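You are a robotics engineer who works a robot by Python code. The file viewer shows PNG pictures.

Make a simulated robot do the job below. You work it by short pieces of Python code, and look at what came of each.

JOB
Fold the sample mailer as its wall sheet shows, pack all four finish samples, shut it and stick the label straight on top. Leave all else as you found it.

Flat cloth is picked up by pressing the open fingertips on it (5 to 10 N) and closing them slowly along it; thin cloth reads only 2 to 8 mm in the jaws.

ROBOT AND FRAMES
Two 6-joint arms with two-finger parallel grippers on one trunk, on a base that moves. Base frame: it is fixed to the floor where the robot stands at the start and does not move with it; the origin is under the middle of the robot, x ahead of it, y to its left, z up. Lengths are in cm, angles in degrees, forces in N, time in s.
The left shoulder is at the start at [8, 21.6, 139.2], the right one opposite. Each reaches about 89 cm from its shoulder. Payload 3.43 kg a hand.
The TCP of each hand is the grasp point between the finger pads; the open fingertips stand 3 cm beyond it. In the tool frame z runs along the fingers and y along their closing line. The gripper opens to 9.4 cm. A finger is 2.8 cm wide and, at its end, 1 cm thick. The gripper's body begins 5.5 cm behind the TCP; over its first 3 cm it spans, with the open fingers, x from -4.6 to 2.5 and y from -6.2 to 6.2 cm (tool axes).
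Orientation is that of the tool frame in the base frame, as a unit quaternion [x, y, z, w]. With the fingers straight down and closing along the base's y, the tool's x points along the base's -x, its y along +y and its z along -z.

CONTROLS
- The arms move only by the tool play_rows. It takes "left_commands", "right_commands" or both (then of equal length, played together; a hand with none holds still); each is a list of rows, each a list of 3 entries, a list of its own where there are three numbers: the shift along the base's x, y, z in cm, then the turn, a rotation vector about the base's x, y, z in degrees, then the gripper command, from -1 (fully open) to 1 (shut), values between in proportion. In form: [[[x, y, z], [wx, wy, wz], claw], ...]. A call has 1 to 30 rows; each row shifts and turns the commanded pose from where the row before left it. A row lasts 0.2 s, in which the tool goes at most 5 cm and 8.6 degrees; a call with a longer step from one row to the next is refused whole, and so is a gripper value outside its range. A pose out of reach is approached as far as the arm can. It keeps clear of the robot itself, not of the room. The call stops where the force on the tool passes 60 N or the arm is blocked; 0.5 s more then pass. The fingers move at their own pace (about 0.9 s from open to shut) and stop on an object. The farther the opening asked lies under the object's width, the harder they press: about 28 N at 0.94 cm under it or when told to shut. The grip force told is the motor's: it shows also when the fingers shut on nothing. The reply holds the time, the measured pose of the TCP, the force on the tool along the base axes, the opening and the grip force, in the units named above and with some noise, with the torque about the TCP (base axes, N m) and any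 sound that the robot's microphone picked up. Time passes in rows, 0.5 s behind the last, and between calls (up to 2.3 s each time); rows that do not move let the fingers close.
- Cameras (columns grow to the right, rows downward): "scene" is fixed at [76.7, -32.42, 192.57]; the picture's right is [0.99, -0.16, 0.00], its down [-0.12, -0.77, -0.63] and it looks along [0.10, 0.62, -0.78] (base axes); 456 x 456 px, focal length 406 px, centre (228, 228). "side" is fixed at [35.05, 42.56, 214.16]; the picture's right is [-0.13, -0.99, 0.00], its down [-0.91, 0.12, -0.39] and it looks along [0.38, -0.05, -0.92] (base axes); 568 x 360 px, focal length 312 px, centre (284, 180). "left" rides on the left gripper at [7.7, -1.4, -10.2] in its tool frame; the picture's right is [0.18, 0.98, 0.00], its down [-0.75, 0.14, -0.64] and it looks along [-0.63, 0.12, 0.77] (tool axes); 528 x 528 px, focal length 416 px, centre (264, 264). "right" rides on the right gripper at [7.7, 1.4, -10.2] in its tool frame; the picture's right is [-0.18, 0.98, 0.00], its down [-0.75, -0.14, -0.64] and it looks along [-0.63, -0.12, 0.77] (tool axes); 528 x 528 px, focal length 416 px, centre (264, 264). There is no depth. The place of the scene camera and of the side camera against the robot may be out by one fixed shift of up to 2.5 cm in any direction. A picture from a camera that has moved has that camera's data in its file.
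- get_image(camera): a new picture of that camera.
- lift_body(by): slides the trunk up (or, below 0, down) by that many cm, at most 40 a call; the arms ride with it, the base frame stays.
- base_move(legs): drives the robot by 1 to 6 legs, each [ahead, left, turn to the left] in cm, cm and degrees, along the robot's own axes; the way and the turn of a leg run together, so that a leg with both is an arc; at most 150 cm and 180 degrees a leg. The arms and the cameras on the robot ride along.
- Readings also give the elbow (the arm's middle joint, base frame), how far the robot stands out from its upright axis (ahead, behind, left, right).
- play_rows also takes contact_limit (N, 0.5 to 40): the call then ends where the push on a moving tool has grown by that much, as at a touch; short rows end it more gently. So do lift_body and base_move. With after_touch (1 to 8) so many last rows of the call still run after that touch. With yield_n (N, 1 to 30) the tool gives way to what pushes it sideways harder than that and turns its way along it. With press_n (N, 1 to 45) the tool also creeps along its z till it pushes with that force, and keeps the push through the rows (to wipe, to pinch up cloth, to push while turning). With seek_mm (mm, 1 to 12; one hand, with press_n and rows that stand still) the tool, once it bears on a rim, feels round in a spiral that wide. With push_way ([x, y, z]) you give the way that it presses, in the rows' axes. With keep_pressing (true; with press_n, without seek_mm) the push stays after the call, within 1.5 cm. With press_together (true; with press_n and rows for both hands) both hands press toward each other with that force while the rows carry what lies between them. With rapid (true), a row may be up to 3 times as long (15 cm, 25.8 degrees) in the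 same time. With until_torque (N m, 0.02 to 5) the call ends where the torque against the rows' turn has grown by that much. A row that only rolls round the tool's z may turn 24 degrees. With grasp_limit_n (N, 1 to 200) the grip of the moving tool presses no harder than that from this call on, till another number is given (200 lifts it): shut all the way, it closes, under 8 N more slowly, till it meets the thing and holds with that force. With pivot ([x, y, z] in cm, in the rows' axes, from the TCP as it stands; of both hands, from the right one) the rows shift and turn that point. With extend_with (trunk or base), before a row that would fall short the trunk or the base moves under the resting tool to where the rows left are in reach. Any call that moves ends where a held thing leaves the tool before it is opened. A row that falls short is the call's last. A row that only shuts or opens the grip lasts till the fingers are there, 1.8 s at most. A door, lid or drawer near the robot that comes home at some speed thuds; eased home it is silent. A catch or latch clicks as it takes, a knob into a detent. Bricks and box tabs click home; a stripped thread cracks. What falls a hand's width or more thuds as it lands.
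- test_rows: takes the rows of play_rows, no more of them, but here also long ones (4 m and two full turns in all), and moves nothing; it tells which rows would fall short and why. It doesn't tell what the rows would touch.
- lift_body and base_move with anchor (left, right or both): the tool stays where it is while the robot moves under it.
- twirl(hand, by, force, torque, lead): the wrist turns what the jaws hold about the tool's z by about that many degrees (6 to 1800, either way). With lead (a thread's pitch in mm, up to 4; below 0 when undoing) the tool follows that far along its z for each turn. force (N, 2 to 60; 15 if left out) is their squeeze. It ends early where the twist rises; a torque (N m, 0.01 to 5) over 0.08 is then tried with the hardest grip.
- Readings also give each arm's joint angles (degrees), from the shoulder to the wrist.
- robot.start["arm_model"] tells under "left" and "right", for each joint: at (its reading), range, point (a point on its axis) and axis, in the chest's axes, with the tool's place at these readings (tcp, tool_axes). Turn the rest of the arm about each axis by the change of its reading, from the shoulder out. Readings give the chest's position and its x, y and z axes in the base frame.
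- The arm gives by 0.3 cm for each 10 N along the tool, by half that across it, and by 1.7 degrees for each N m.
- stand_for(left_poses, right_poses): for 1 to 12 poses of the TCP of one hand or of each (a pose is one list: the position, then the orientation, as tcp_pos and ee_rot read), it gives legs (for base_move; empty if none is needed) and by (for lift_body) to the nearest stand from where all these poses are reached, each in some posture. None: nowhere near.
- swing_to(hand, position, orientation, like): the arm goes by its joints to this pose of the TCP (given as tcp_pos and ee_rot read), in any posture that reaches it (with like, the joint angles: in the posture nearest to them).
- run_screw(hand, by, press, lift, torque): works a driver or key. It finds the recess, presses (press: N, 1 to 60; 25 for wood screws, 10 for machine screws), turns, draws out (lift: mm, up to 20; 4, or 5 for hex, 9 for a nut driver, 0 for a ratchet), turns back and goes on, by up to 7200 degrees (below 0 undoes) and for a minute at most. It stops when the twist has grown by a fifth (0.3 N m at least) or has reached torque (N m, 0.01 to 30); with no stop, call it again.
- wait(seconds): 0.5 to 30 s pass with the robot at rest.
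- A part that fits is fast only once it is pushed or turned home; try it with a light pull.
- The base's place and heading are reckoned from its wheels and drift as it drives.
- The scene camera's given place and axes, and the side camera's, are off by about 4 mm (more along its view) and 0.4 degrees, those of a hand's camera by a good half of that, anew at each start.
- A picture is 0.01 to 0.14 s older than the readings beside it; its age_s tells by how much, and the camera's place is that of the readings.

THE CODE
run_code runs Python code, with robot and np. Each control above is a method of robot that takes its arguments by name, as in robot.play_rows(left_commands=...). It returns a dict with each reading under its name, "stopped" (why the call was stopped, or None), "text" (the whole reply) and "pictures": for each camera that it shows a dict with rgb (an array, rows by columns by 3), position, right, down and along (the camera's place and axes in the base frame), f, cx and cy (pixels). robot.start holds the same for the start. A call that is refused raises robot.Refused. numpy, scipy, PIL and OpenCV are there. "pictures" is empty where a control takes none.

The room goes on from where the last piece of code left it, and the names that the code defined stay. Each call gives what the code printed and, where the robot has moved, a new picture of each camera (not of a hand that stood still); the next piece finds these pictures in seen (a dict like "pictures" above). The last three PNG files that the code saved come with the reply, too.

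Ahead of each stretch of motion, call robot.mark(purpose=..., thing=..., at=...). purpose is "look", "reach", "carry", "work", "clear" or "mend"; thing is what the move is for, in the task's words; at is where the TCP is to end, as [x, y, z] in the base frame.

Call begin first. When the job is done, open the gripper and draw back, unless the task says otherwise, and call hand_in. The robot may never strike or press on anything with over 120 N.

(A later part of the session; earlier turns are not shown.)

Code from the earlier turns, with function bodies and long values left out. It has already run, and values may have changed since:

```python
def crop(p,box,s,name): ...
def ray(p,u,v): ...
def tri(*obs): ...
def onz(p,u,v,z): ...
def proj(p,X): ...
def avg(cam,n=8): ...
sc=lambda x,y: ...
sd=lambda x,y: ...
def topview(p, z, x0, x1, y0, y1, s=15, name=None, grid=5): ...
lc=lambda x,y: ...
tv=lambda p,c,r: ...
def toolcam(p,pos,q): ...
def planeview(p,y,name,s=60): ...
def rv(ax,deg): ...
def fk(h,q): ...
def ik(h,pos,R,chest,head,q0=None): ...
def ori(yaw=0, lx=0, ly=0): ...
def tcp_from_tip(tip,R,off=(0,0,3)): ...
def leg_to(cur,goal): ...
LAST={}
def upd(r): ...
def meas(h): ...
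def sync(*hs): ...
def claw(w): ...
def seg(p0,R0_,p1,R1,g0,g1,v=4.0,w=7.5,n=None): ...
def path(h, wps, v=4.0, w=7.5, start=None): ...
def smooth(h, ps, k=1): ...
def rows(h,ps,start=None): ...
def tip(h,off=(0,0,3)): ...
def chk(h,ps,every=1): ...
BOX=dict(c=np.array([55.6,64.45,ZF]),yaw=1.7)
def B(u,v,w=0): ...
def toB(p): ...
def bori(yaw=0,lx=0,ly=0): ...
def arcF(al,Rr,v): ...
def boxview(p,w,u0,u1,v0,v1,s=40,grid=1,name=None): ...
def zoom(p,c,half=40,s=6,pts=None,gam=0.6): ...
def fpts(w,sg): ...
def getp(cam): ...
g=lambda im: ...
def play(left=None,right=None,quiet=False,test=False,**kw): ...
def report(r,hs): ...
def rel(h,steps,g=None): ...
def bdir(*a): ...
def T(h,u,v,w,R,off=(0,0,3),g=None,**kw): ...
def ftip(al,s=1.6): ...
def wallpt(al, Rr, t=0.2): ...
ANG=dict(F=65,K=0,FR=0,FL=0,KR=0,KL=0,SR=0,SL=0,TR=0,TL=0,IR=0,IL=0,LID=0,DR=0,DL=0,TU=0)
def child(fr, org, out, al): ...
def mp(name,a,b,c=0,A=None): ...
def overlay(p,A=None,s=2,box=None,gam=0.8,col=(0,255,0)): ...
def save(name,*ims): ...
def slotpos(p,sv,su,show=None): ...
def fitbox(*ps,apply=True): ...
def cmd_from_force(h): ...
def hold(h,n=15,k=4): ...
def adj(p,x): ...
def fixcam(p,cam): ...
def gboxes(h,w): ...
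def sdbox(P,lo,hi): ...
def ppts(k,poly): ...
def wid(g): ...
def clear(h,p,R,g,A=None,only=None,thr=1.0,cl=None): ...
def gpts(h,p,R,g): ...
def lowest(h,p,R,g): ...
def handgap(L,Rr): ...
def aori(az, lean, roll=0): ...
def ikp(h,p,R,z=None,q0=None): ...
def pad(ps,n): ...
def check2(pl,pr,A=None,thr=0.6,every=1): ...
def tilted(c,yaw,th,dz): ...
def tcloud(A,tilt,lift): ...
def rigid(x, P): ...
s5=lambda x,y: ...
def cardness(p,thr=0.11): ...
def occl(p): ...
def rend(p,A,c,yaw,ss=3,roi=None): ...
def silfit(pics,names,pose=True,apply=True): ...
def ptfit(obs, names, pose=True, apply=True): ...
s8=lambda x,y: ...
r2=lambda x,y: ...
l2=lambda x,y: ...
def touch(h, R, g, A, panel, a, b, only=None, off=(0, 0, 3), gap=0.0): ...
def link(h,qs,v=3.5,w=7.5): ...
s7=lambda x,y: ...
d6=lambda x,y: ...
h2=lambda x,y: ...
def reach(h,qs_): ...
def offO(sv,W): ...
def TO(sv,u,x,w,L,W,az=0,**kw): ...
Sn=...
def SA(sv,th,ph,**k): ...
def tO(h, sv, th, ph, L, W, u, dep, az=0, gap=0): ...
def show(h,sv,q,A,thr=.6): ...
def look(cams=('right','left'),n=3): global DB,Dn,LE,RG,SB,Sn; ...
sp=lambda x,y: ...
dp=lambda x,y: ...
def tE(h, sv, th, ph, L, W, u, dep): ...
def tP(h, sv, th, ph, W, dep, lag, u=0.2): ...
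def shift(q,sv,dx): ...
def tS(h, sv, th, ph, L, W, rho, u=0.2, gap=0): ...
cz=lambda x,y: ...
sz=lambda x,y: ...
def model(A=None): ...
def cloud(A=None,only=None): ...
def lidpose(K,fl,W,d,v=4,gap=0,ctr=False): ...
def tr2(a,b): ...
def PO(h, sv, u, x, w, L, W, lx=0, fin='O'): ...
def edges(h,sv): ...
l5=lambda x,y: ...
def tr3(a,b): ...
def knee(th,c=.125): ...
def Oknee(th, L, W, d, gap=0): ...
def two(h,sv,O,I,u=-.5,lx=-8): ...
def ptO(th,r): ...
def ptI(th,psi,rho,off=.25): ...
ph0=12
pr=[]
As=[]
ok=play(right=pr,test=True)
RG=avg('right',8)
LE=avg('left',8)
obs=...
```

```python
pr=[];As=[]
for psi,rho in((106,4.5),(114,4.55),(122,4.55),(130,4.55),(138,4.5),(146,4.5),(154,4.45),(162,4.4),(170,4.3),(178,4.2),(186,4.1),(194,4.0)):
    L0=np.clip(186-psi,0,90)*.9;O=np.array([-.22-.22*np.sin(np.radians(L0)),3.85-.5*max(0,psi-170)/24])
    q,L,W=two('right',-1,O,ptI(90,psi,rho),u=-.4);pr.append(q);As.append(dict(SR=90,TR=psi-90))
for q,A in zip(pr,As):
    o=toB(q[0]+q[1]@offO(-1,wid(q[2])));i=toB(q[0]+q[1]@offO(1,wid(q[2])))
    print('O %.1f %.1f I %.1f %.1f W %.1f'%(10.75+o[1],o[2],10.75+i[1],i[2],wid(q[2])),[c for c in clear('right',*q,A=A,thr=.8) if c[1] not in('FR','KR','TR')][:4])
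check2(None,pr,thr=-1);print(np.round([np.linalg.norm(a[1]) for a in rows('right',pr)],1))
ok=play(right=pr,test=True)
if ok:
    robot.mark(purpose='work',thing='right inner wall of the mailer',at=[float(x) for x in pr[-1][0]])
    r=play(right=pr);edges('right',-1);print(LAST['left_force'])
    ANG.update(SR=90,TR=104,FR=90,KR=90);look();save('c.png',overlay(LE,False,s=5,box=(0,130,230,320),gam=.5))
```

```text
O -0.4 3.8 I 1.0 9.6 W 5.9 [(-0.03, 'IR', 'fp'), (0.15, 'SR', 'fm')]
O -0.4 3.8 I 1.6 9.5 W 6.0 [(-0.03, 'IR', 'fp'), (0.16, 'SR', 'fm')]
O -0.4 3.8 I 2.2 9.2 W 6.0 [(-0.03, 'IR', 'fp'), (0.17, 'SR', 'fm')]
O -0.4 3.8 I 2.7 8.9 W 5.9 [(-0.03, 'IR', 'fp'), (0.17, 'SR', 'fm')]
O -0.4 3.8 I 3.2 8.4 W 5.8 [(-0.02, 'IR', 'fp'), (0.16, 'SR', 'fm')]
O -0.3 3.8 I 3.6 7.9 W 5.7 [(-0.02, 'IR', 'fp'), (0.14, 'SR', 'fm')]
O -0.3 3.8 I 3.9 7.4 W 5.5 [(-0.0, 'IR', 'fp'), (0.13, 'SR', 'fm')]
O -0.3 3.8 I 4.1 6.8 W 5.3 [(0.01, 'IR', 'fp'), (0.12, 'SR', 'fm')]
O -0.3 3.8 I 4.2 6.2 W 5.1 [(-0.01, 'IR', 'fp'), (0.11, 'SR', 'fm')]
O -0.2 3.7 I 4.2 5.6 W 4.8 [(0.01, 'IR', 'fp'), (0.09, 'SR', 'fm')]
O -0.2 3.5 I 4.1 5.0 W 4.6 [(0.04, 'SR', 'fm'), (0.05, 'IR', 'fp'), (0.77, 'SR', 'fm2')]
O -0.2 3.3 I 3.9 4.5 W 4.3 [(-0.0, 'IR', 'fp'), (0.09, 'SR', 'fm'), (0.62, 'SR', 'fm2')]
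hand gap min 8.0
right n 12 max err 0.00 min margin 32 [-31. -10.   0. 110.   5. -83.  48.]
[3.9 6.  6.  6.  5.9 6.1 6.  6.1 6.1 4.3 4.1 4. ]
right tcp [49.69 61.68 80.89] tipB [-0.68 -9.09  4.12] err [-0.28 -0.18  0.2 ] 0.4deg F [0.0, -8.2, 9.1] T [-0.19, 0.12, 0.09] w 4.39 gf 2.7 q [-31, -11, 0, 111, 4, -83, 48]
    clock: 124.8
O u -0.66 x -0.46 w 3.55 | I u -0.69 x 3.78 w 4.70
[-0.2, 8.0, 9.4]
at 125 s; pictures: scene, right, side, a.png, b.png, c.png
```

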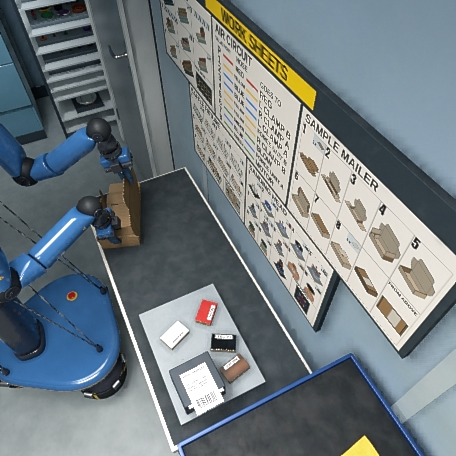

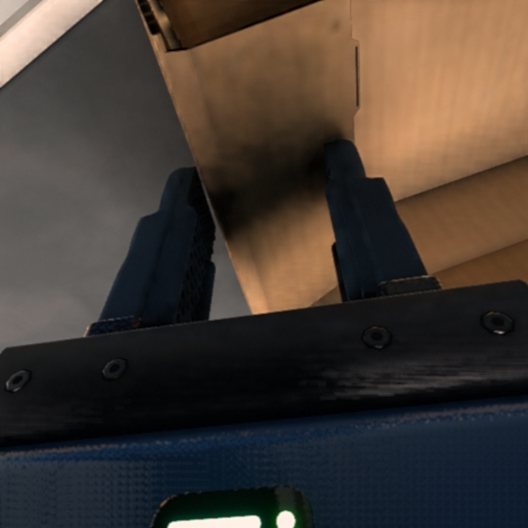

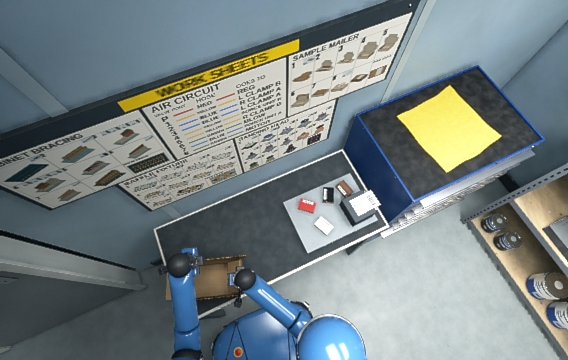

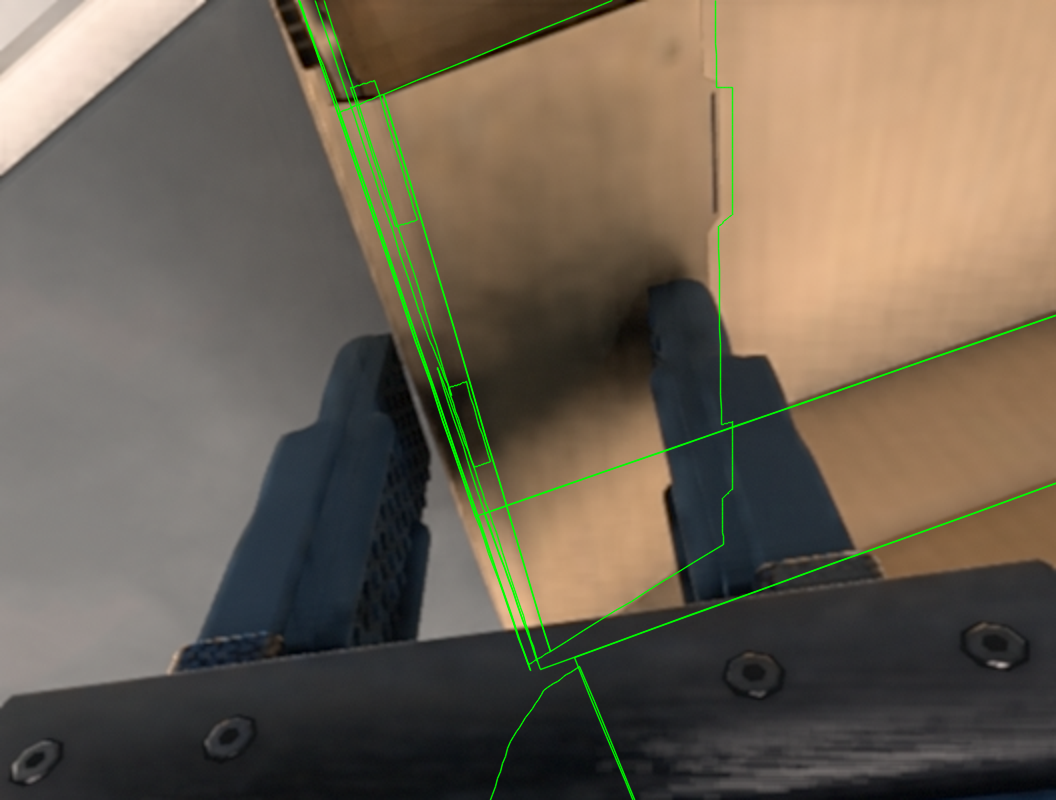

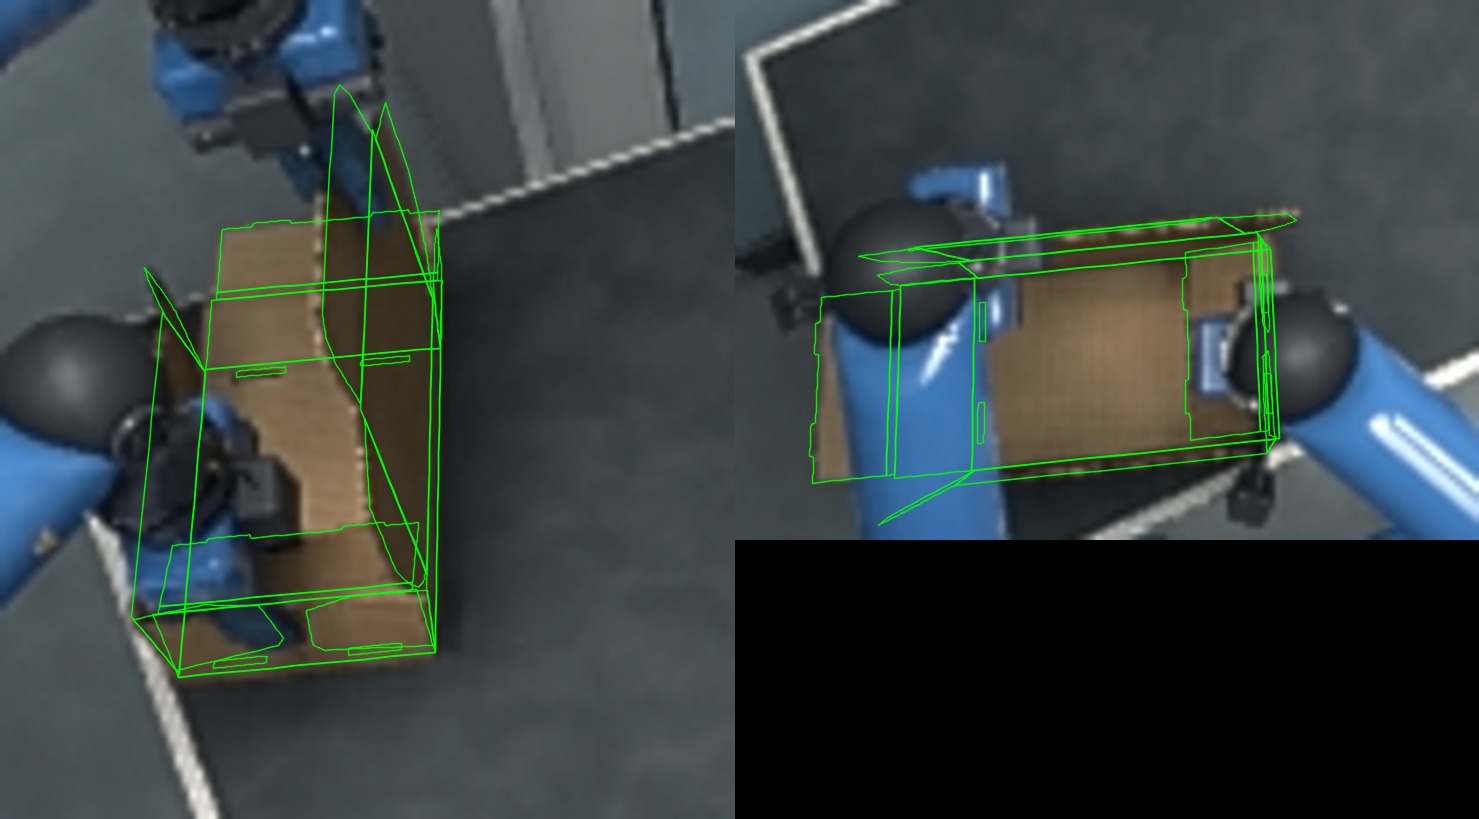

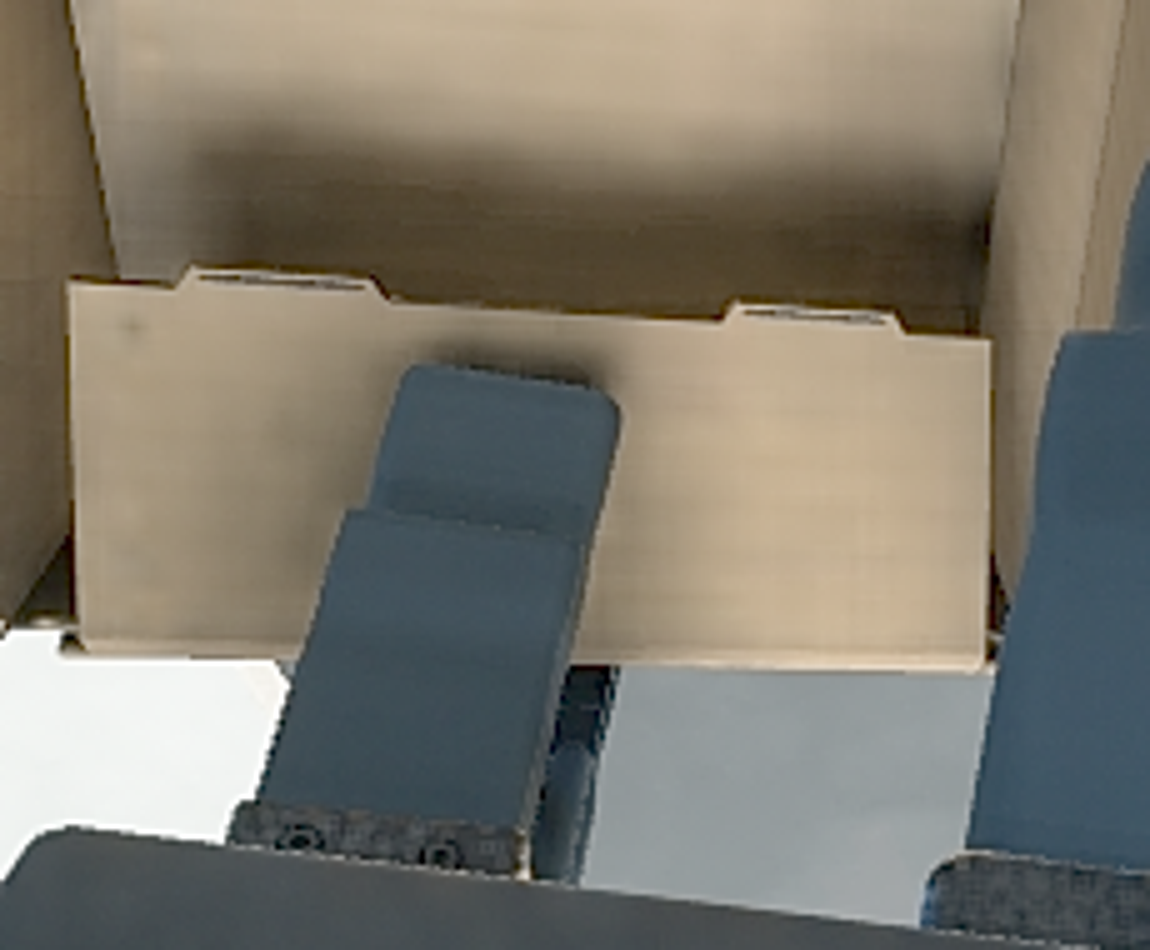

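```python
BOX['c']=B(0,-.28,0)
pr=[two('right',-1,np.array(O),np.array(I),u=-.4)[0] for O,I in(((-.2,3.05),(3.8,3.9)),((-.2,2.7),(3.55,3.25)),((-.2,2.3),(3.25,2.6)),((-.25,1.95),(2.9,2.05)),((-.33,1.65),(2.55,1.65)),((-.35,1.45),(2.15,1.45)),((-.35,1.35),(1.75,1.35)),((-.35,1.3),(1.35,1.3)))]
R=bori(0,-8,0);pc=tcp_from_tip(B(-.4,-10.45,1.3),R)
pr+=[(pc,R,claw(1.1)),(pc,R,1.0)]
check2(None,pr,A=dict(TR=90,IR=90),thr=-1)
ok=play(right=pr,test=True)
if ok:
    robot.mark(purpose='work',thing='right inner wall of the mailer',at=[float(x) for x in pr[-1][0]])
    r=play(right=pr);edges('right',-1);print(LAST['left_force'])
    ANG.update(SR=90,TR=90,IR=90);look();save('c.png',overlay(LE,False,s=5,box=(0,130,230,320),gam=.5))
```

```text
hand gap min 4.4
right n 10 max err 0.00 min margin 23 [-36.  -5.   0. 102.  -6. -92.  52.]
right tcp [49.74 60.7  78.49] tipB [ -0.6  -10.54   1.62] err [-0.21 -0.11  0.32] 0.6deg F [0.4, -5.0, 10.8] T [0.19, -0.04, -0.05] w 1.34 gf 28.0 q [-36, -6, 0, 103, -6, -92, 51]
    clock: 127.5
O u -0.60 x -0.46 w 1.61 | I u -0.60 x 0.88 w 1.63
[-0.4, 8.1, 9.3]
at 127 s; pictures: scene, right, side, a.png, b.png, c.png
```

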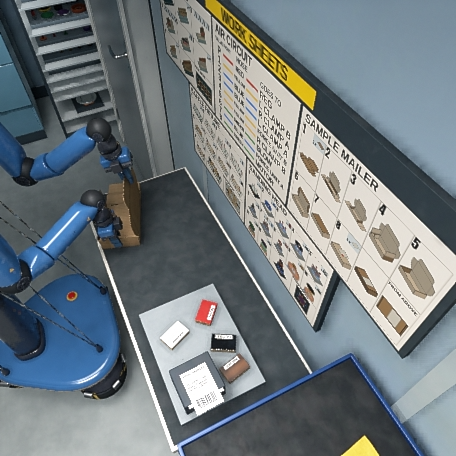

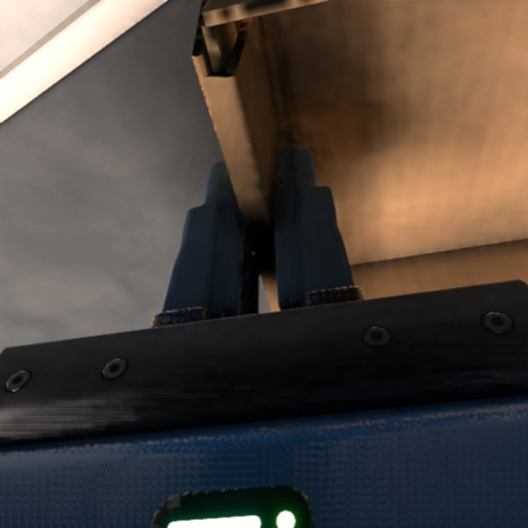

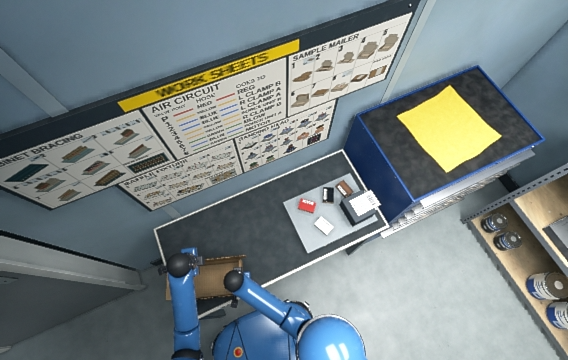

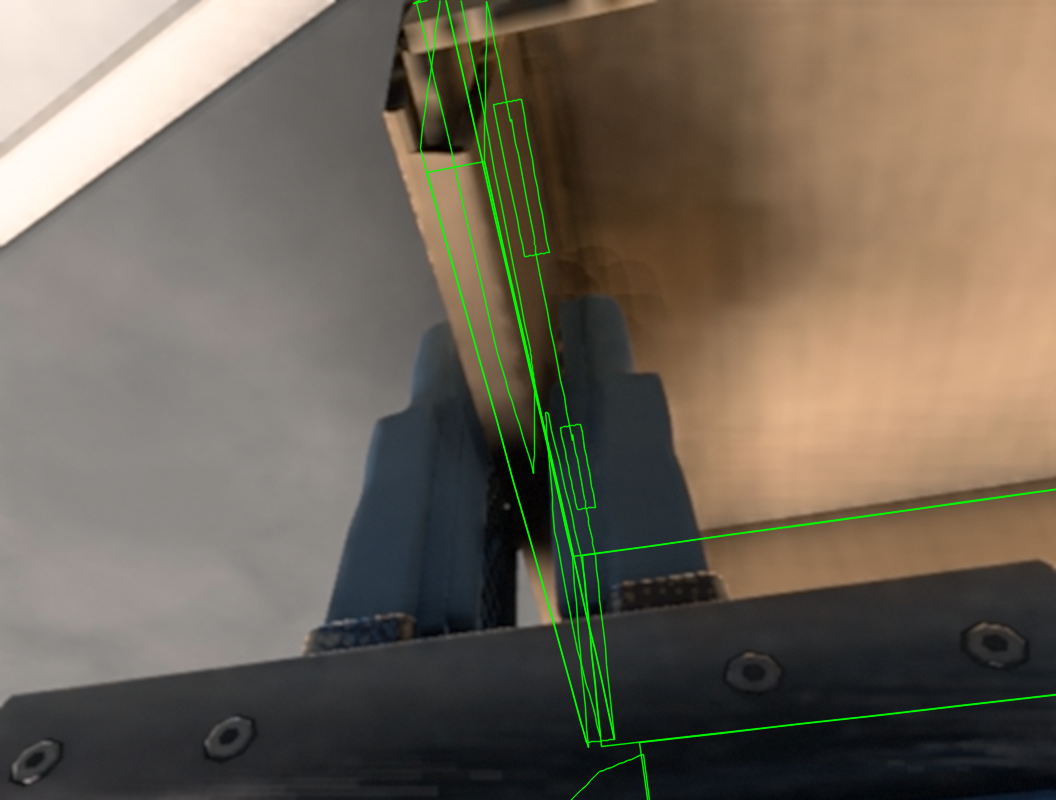

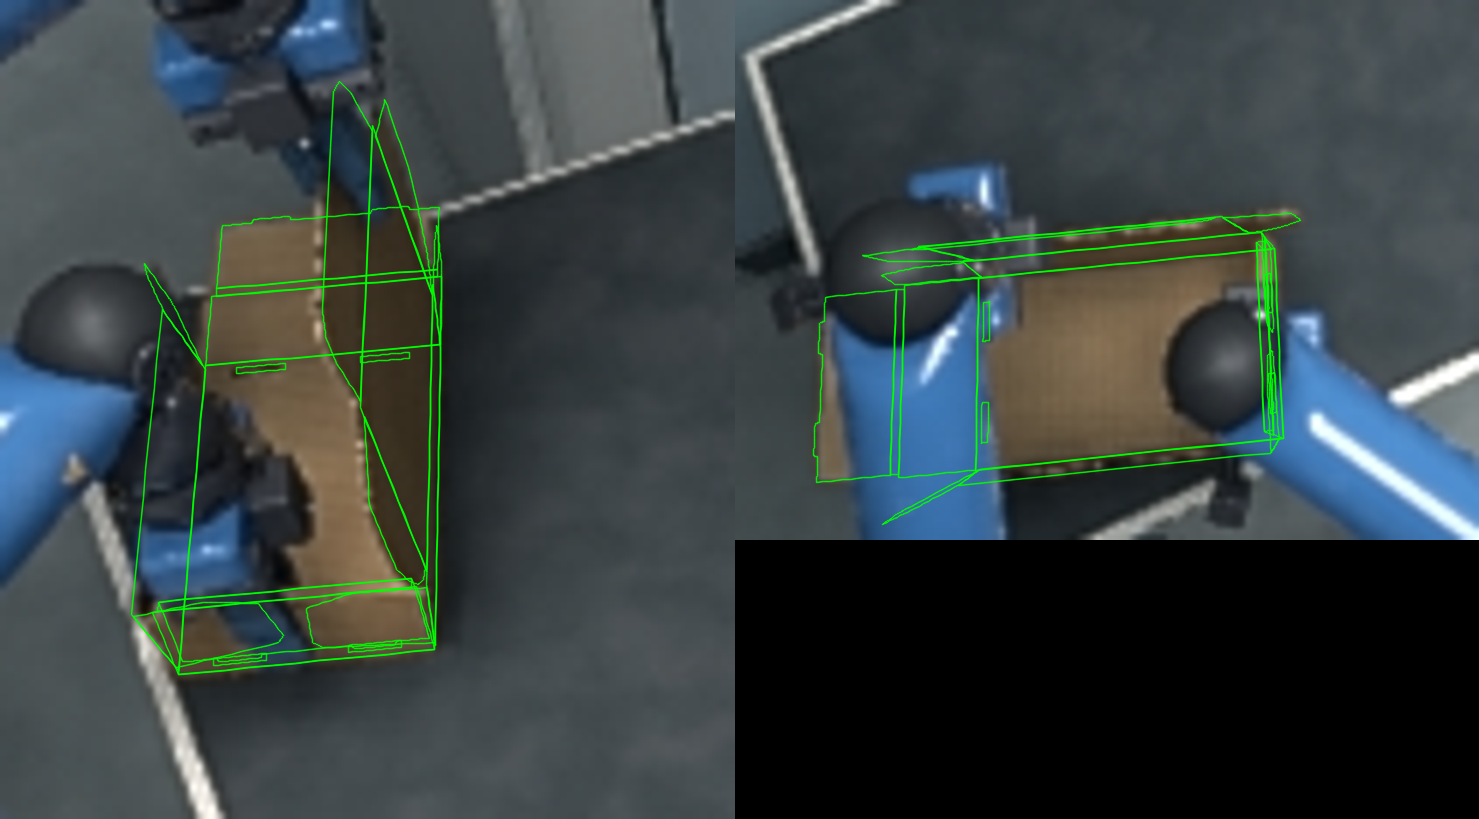

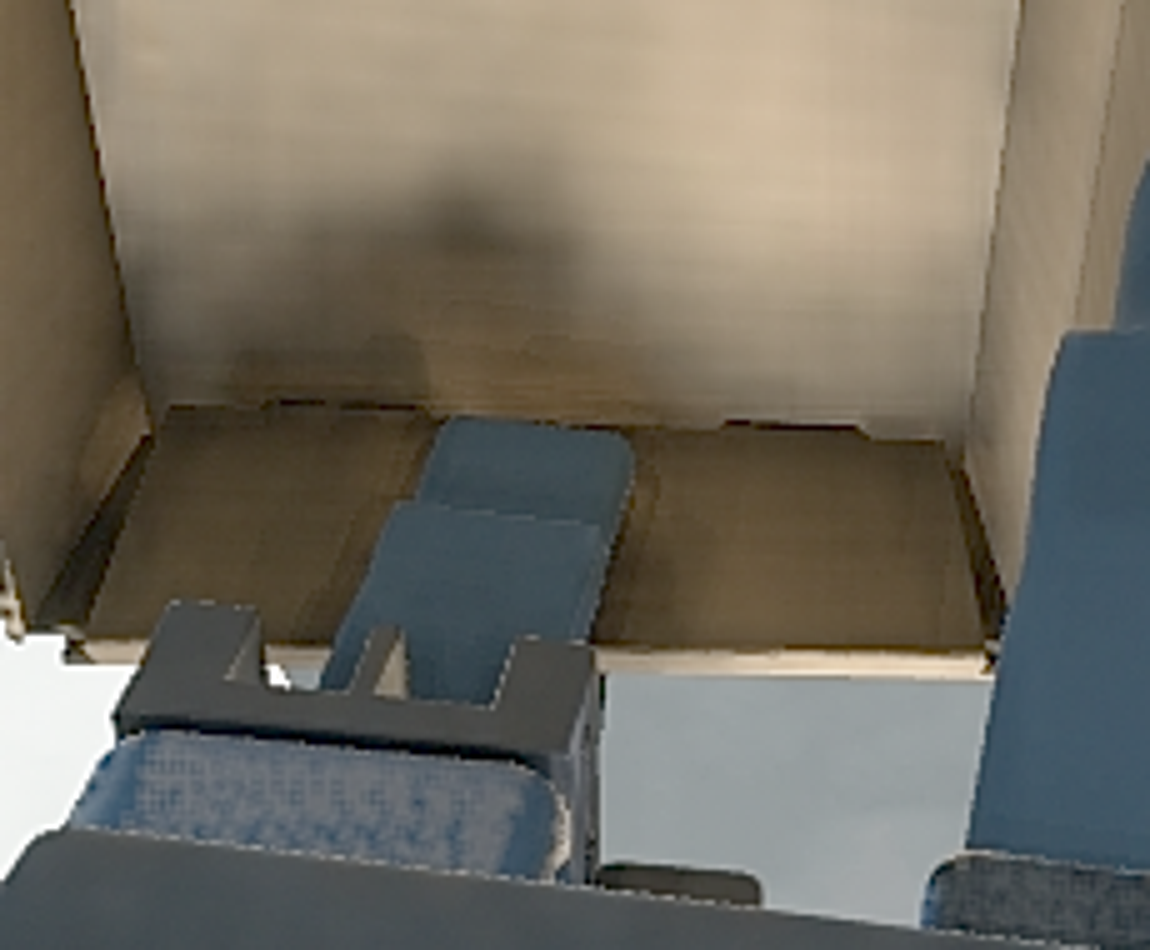

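```python
R=bori(0,-4,0)
def pz(w,x=.22): return tcp_from_tip(B(-.3,-10.75+x,w),R)
pr=[(pz(1.5),bori(0,-7,0),claw(1.7)),(pz(1.05),bori(0,-5.5,0),claw(1.7)),(pz(.62),R,claw(1.7)),(pz(.62),R,1.0)]
print(clear('right',*pr[-1],thr=1.2),ikp('right',*pr[-1][:2]));check2(None,pr,thr=-1)
robot.mark(purpose='work',thing='right inner wall of the mailer',at=[float(x) for x in pr[-1][0]])
r=play(right=pr);edges('right',-1);print(LAST['left_force'])
look();save('c.png',overlay(LE,False,s=5,box=(0,130,230,320),gam=.5));save('a.png',overlay(RG,False,s=4,box=(150,0,400,250),gam=.6))
```

```text
[(-0.51, 'IR', 'fp'), (-0.51, 'IR', 'fp2'), (-0.38, 'TR', 'fp2'), (-0.35, 'SR', 'fm'), (-0.35, 'SR', 'fm2'), (-0.22, 'TR', 'fm2'), (-0.16, 'FR', 'fp'), (-0.16, 'FR', 'fp2'), (-0.16, 'KR', 'fp'), (-0.16, 'KR', 'fp2'), (-0.1, 'FR', 'fm'), (-0.1, 'FR', 'fm2'), (-0.1, 'KR', 'fm'), (-0.1, 'KR', 'fm2'), (0.09, 'SR', 'fp'), (0.09, 'SR', 'fp2'), (0.25, 'IR', 'fm'), (0.25, 'IR', 'fm2'), (0.53, 'floor', 'fm'), (0.53, 'floor', 'fp')] m22 [-33, -4, 99, -3, -93, 49]
hand gap min 5.3
right n 4 max err 0.00 min margin 22 [-33.  -4.   0.  99.  -3. -93.  49.]
right tcp [50.1  60.44 77.56] tipB [ -0.44 -10.82   0.67] err [-0.15 -0.29  0.05] 0.7deg F [-1.3, -8.2, 7.6] T [-0.06, -0.06, 0.11] w 1.31 gf 26.0 q [-34, -4, 0, 100, -3, -94, 49]
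    clock: 129.2
O u -0.44 x -0.73 w 0.67 | I u -0.45 x 0.58 w 0.67
[-0.2, 6.4, 7.9]
at 129 s; pictures: scene, right, side, b.png, c.png, a.png
```

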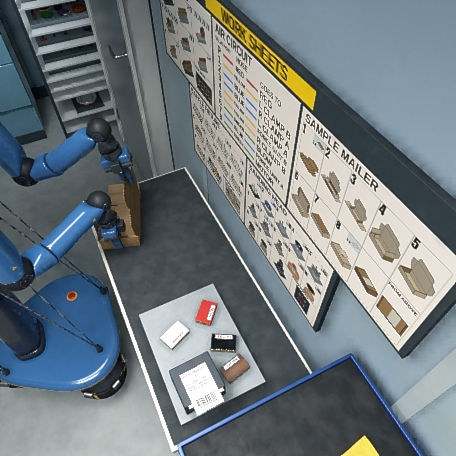

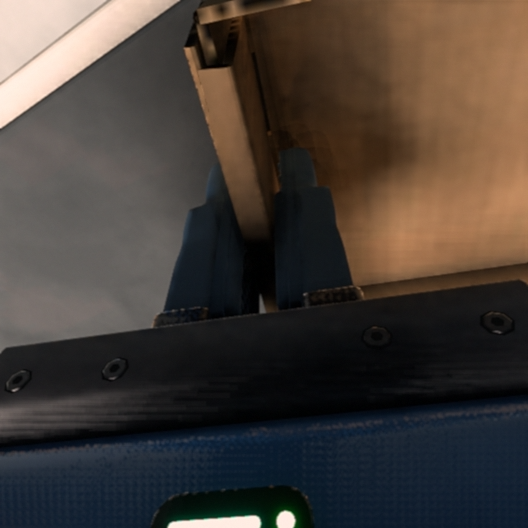

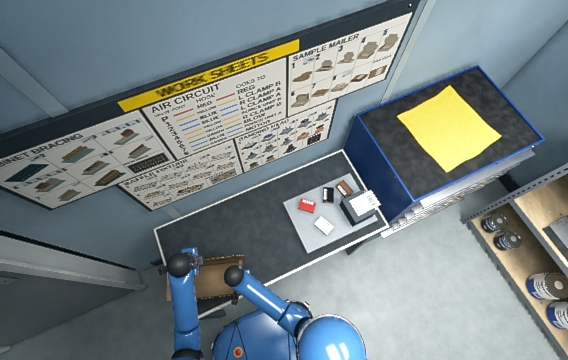

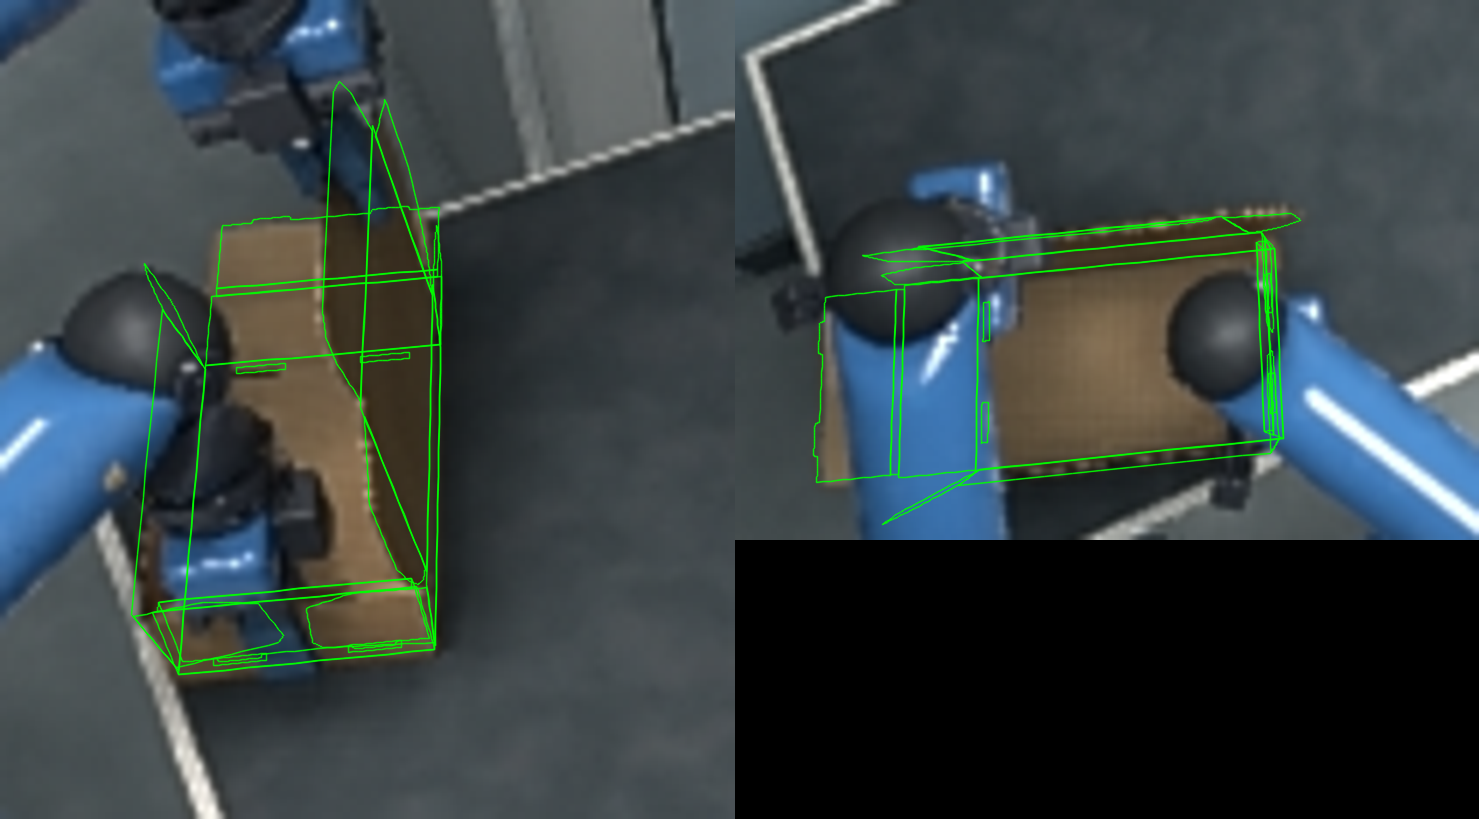

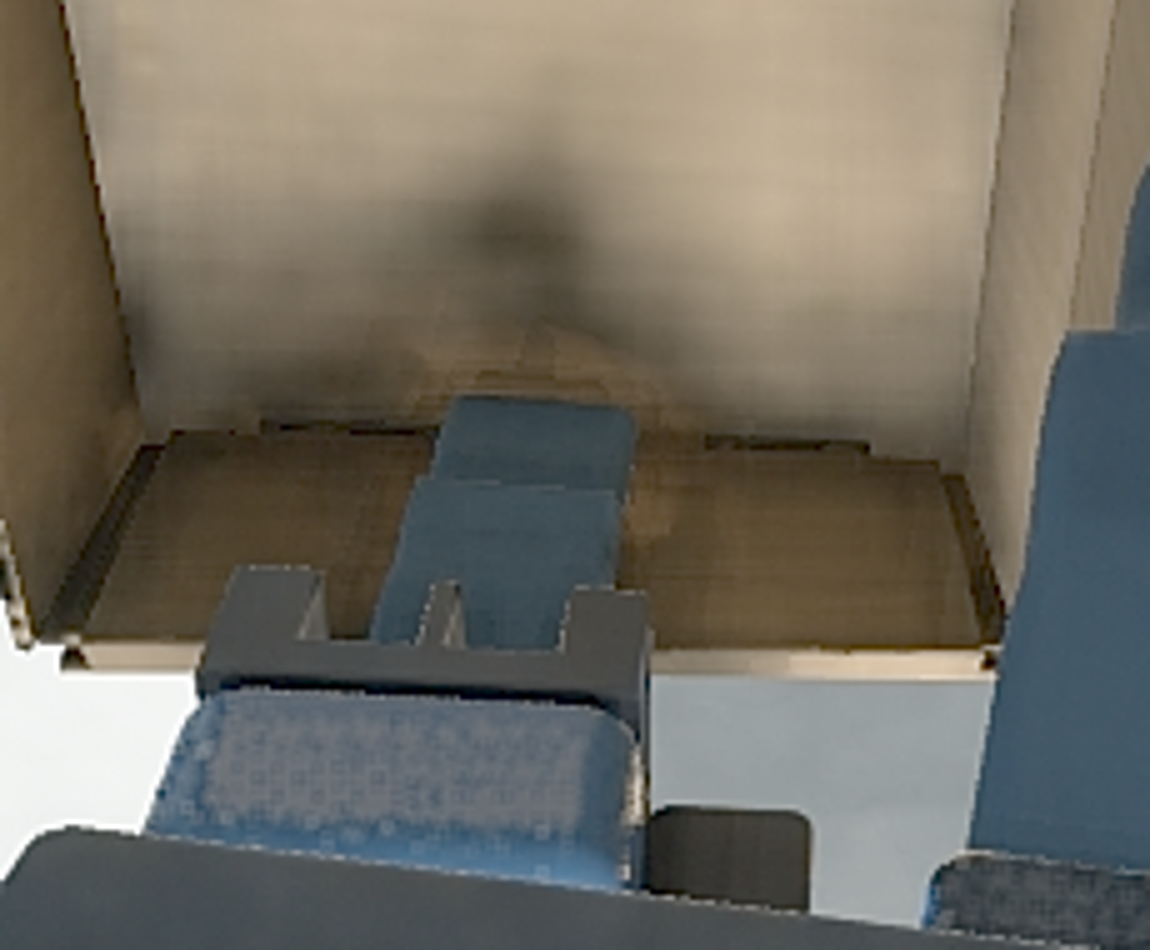

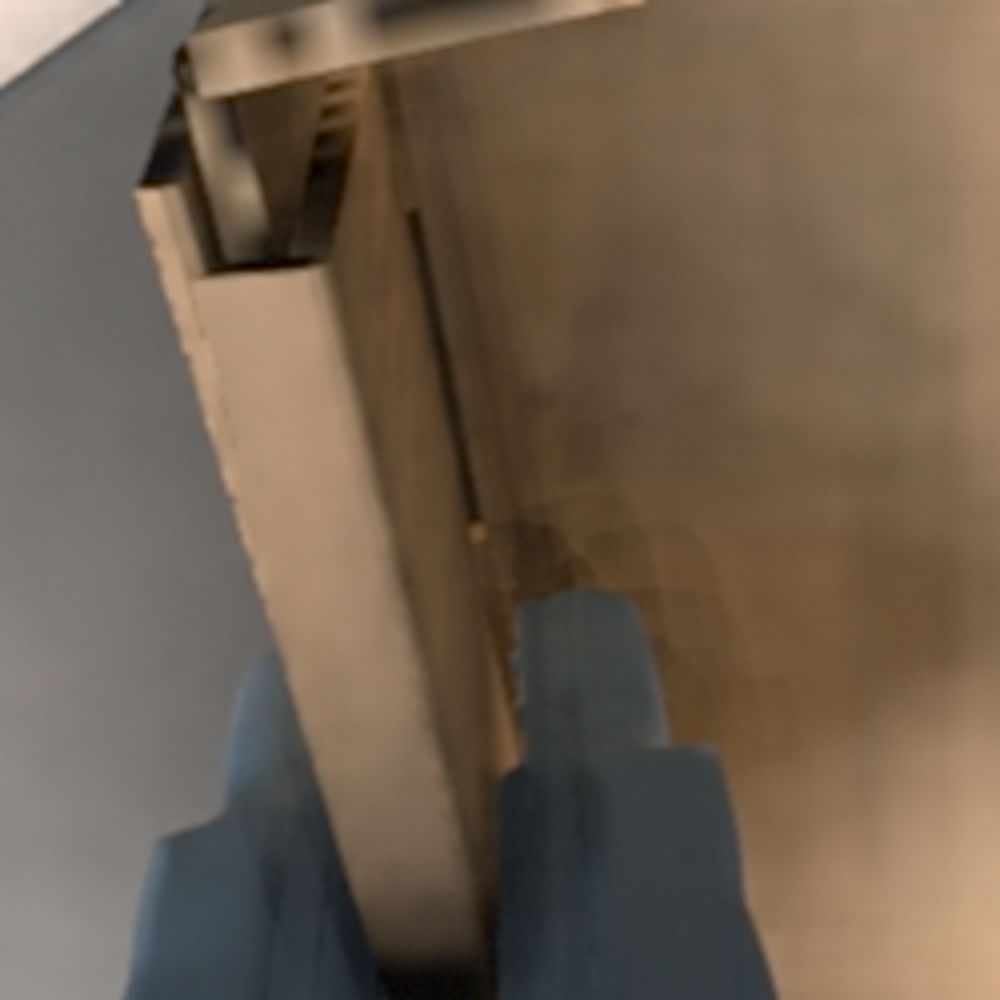

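```python
print(r['text']);print([k for k in r.keys()])
LE=avg('left',10);RG=avg('right',10)
save('c.png',overlay(LE,dict(F=88),s=5,box=(0,130,230,320),gam=.5));save('b.png',overlay(LE,False,s=12,box=(120,195,210,275),gam=.5))
```

```text
clock: 129.2
left_tcp_pos: [56.54, 74.98, 94.7]
left_ee_rot: [0.7, 0.706, 0.074, 0.078]
left_force: [-0.2, 6.4, 7.9]
left_still pressing with: 9
left_wrist_torque: [-0.11, 0.07, -0.46]
left_width: 0.66
left_grip_force: 28.3
left_joint angles: [-18.8, 7.7, 0.0, 117.7, -0.8, -113.2, -85.7]
left_elbow: [24.56, 76.92, 99.52]
right_tcp_pos: [50.1, 60.44, 77.56]
right_ee_rot: [0.008, 0.999, -0.001, 0.035]
right_force: [-1.3, -8.2, 7.6]
right_wrist_torque: [-0.06, -0.06, 0.11]
right_width: 1.31
right_grip_force: 26.0
right_joint angles: [-33.6, -3.9, 0.0, 99.9, -3.0, -93.5, 48.8]
right_elbow: [27.17, 36.82, 98.48]
right joints allow a turn about the tool's z of: [120.0, -220.0]
trunk travel left (down, up): [-68.0, 16.0]
robot x, y, heading: [13.64, 54.8, 14.6]
stands out: [50.7, 39.7, 35.9, 35.1]
chest position: [13.34, 54.72, 134.82]
chest axes: [[0.968, 0.251, 0.0012], [-0.251, 0.968, -0.0001], [-0.0012, -0.0002, 1.0]]
['stopped', 'text', 'clock', 'left_tcp_pos', 'left_ee_rot', 'left_force', 'left_still pressing with', 'left_wrist_torque', 'left_width', 'left_grip_force', 'left_joint angles', 'left_elbow', 'right_tcp_pos', 'right_ee_rot', 'right_force', 'right_wrist_torque', 'right_width', 'right_grip_force', 'right_joint angles', 'right_elbow', "right joints allow a turn about the tool's z of", 'trunk travel left (down, up)', 'robot x, y, heading', 'stands out', 'chest position', 'chest axes', 'pictures']
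at 129 s; pictures: c.png, b.png
```

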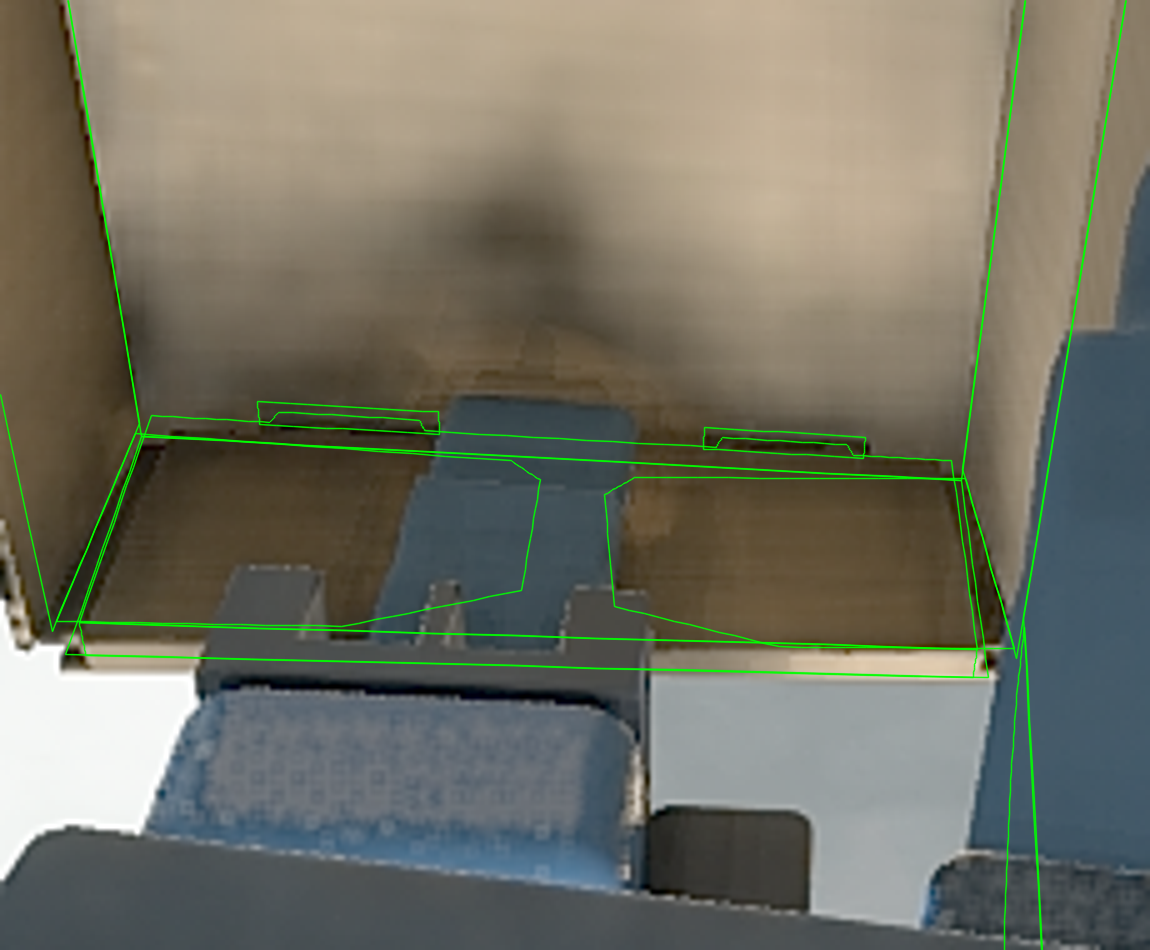

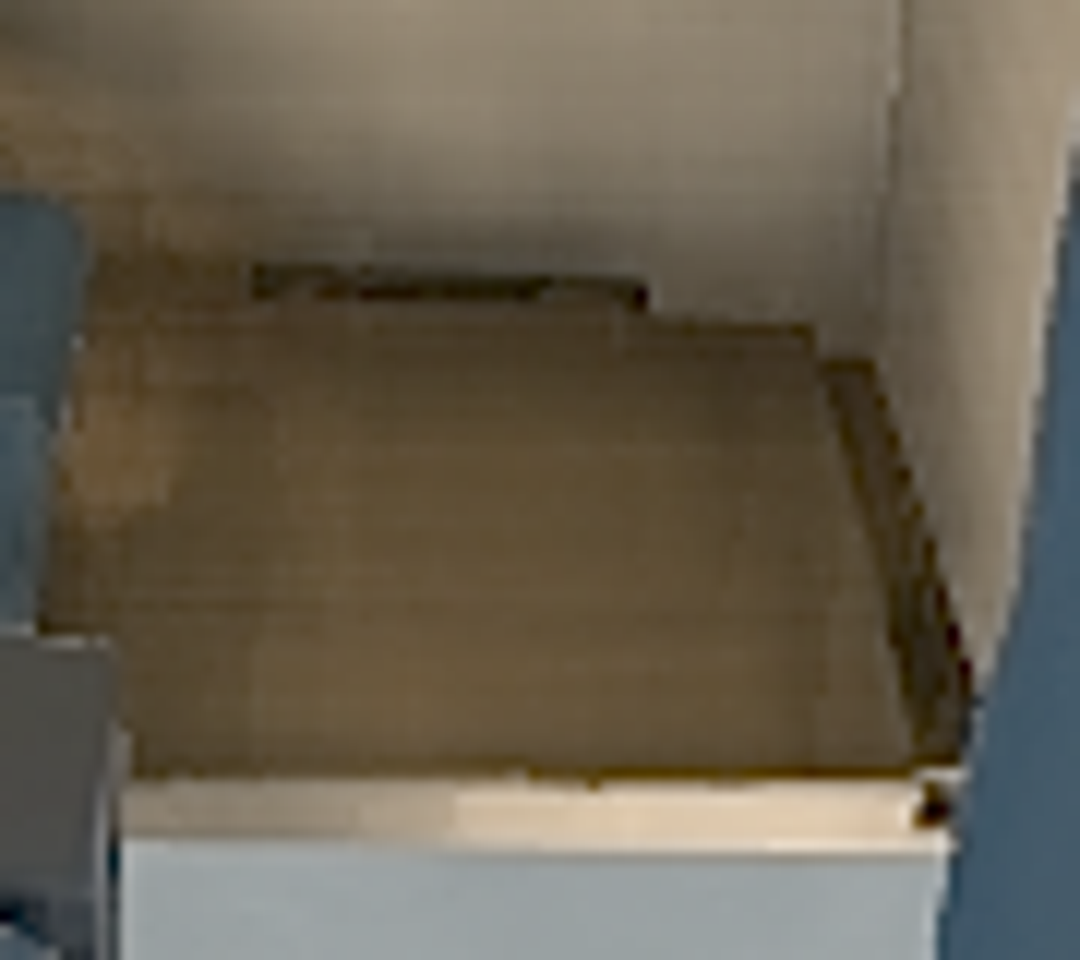

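```python
pr=rel('right',[(0,-.2,-.1),(0,-.15,-.3),(0,0,-.35),(0,0,-.35),(0,0,0),(0,0,0)])
robot.mark(purpose='work',thing='right inner wall of the mailer (tabs into slots)',at=[float(x) for x in pr[-1][0]])
r=play(right=pr,grasp_limit_n=16);edges('right',-1);print(LAST['left_force'])
LE=avg('left',10);RG=avg('right',10)
save('c.png',overlay(LE,False,s=5,box=(0,130,230,320),gam=.5));save('b.png',overlay(LE,False,s=12,box=(120,195,210,275),gam=.5));save('a.png',overlay(RG,False,s=4,box=(150,0,400,250),gam=.6))
```

```text
right tcp [50.06 60.51 77.23] tipB [ -0.47 -10.74   0.34] err [-0.18  0.13  0.82] 0.8deg F [-0.6, -1.6, 20.4] T [-0.07, 0.03, 0.1] w 1.36 gf 15.8 q [-34, -4, 0, 99, -3, -92, 49]
    clock: 130.7 | heard: click, click
O u -0.46 x -0.67 w 0.34 | I u -0.48 x 0.69 w 0.34
[-0.6, 6.2, 8.2]
at 131 s; pictures: scene, right, side, c.png, b.png, a.png
```

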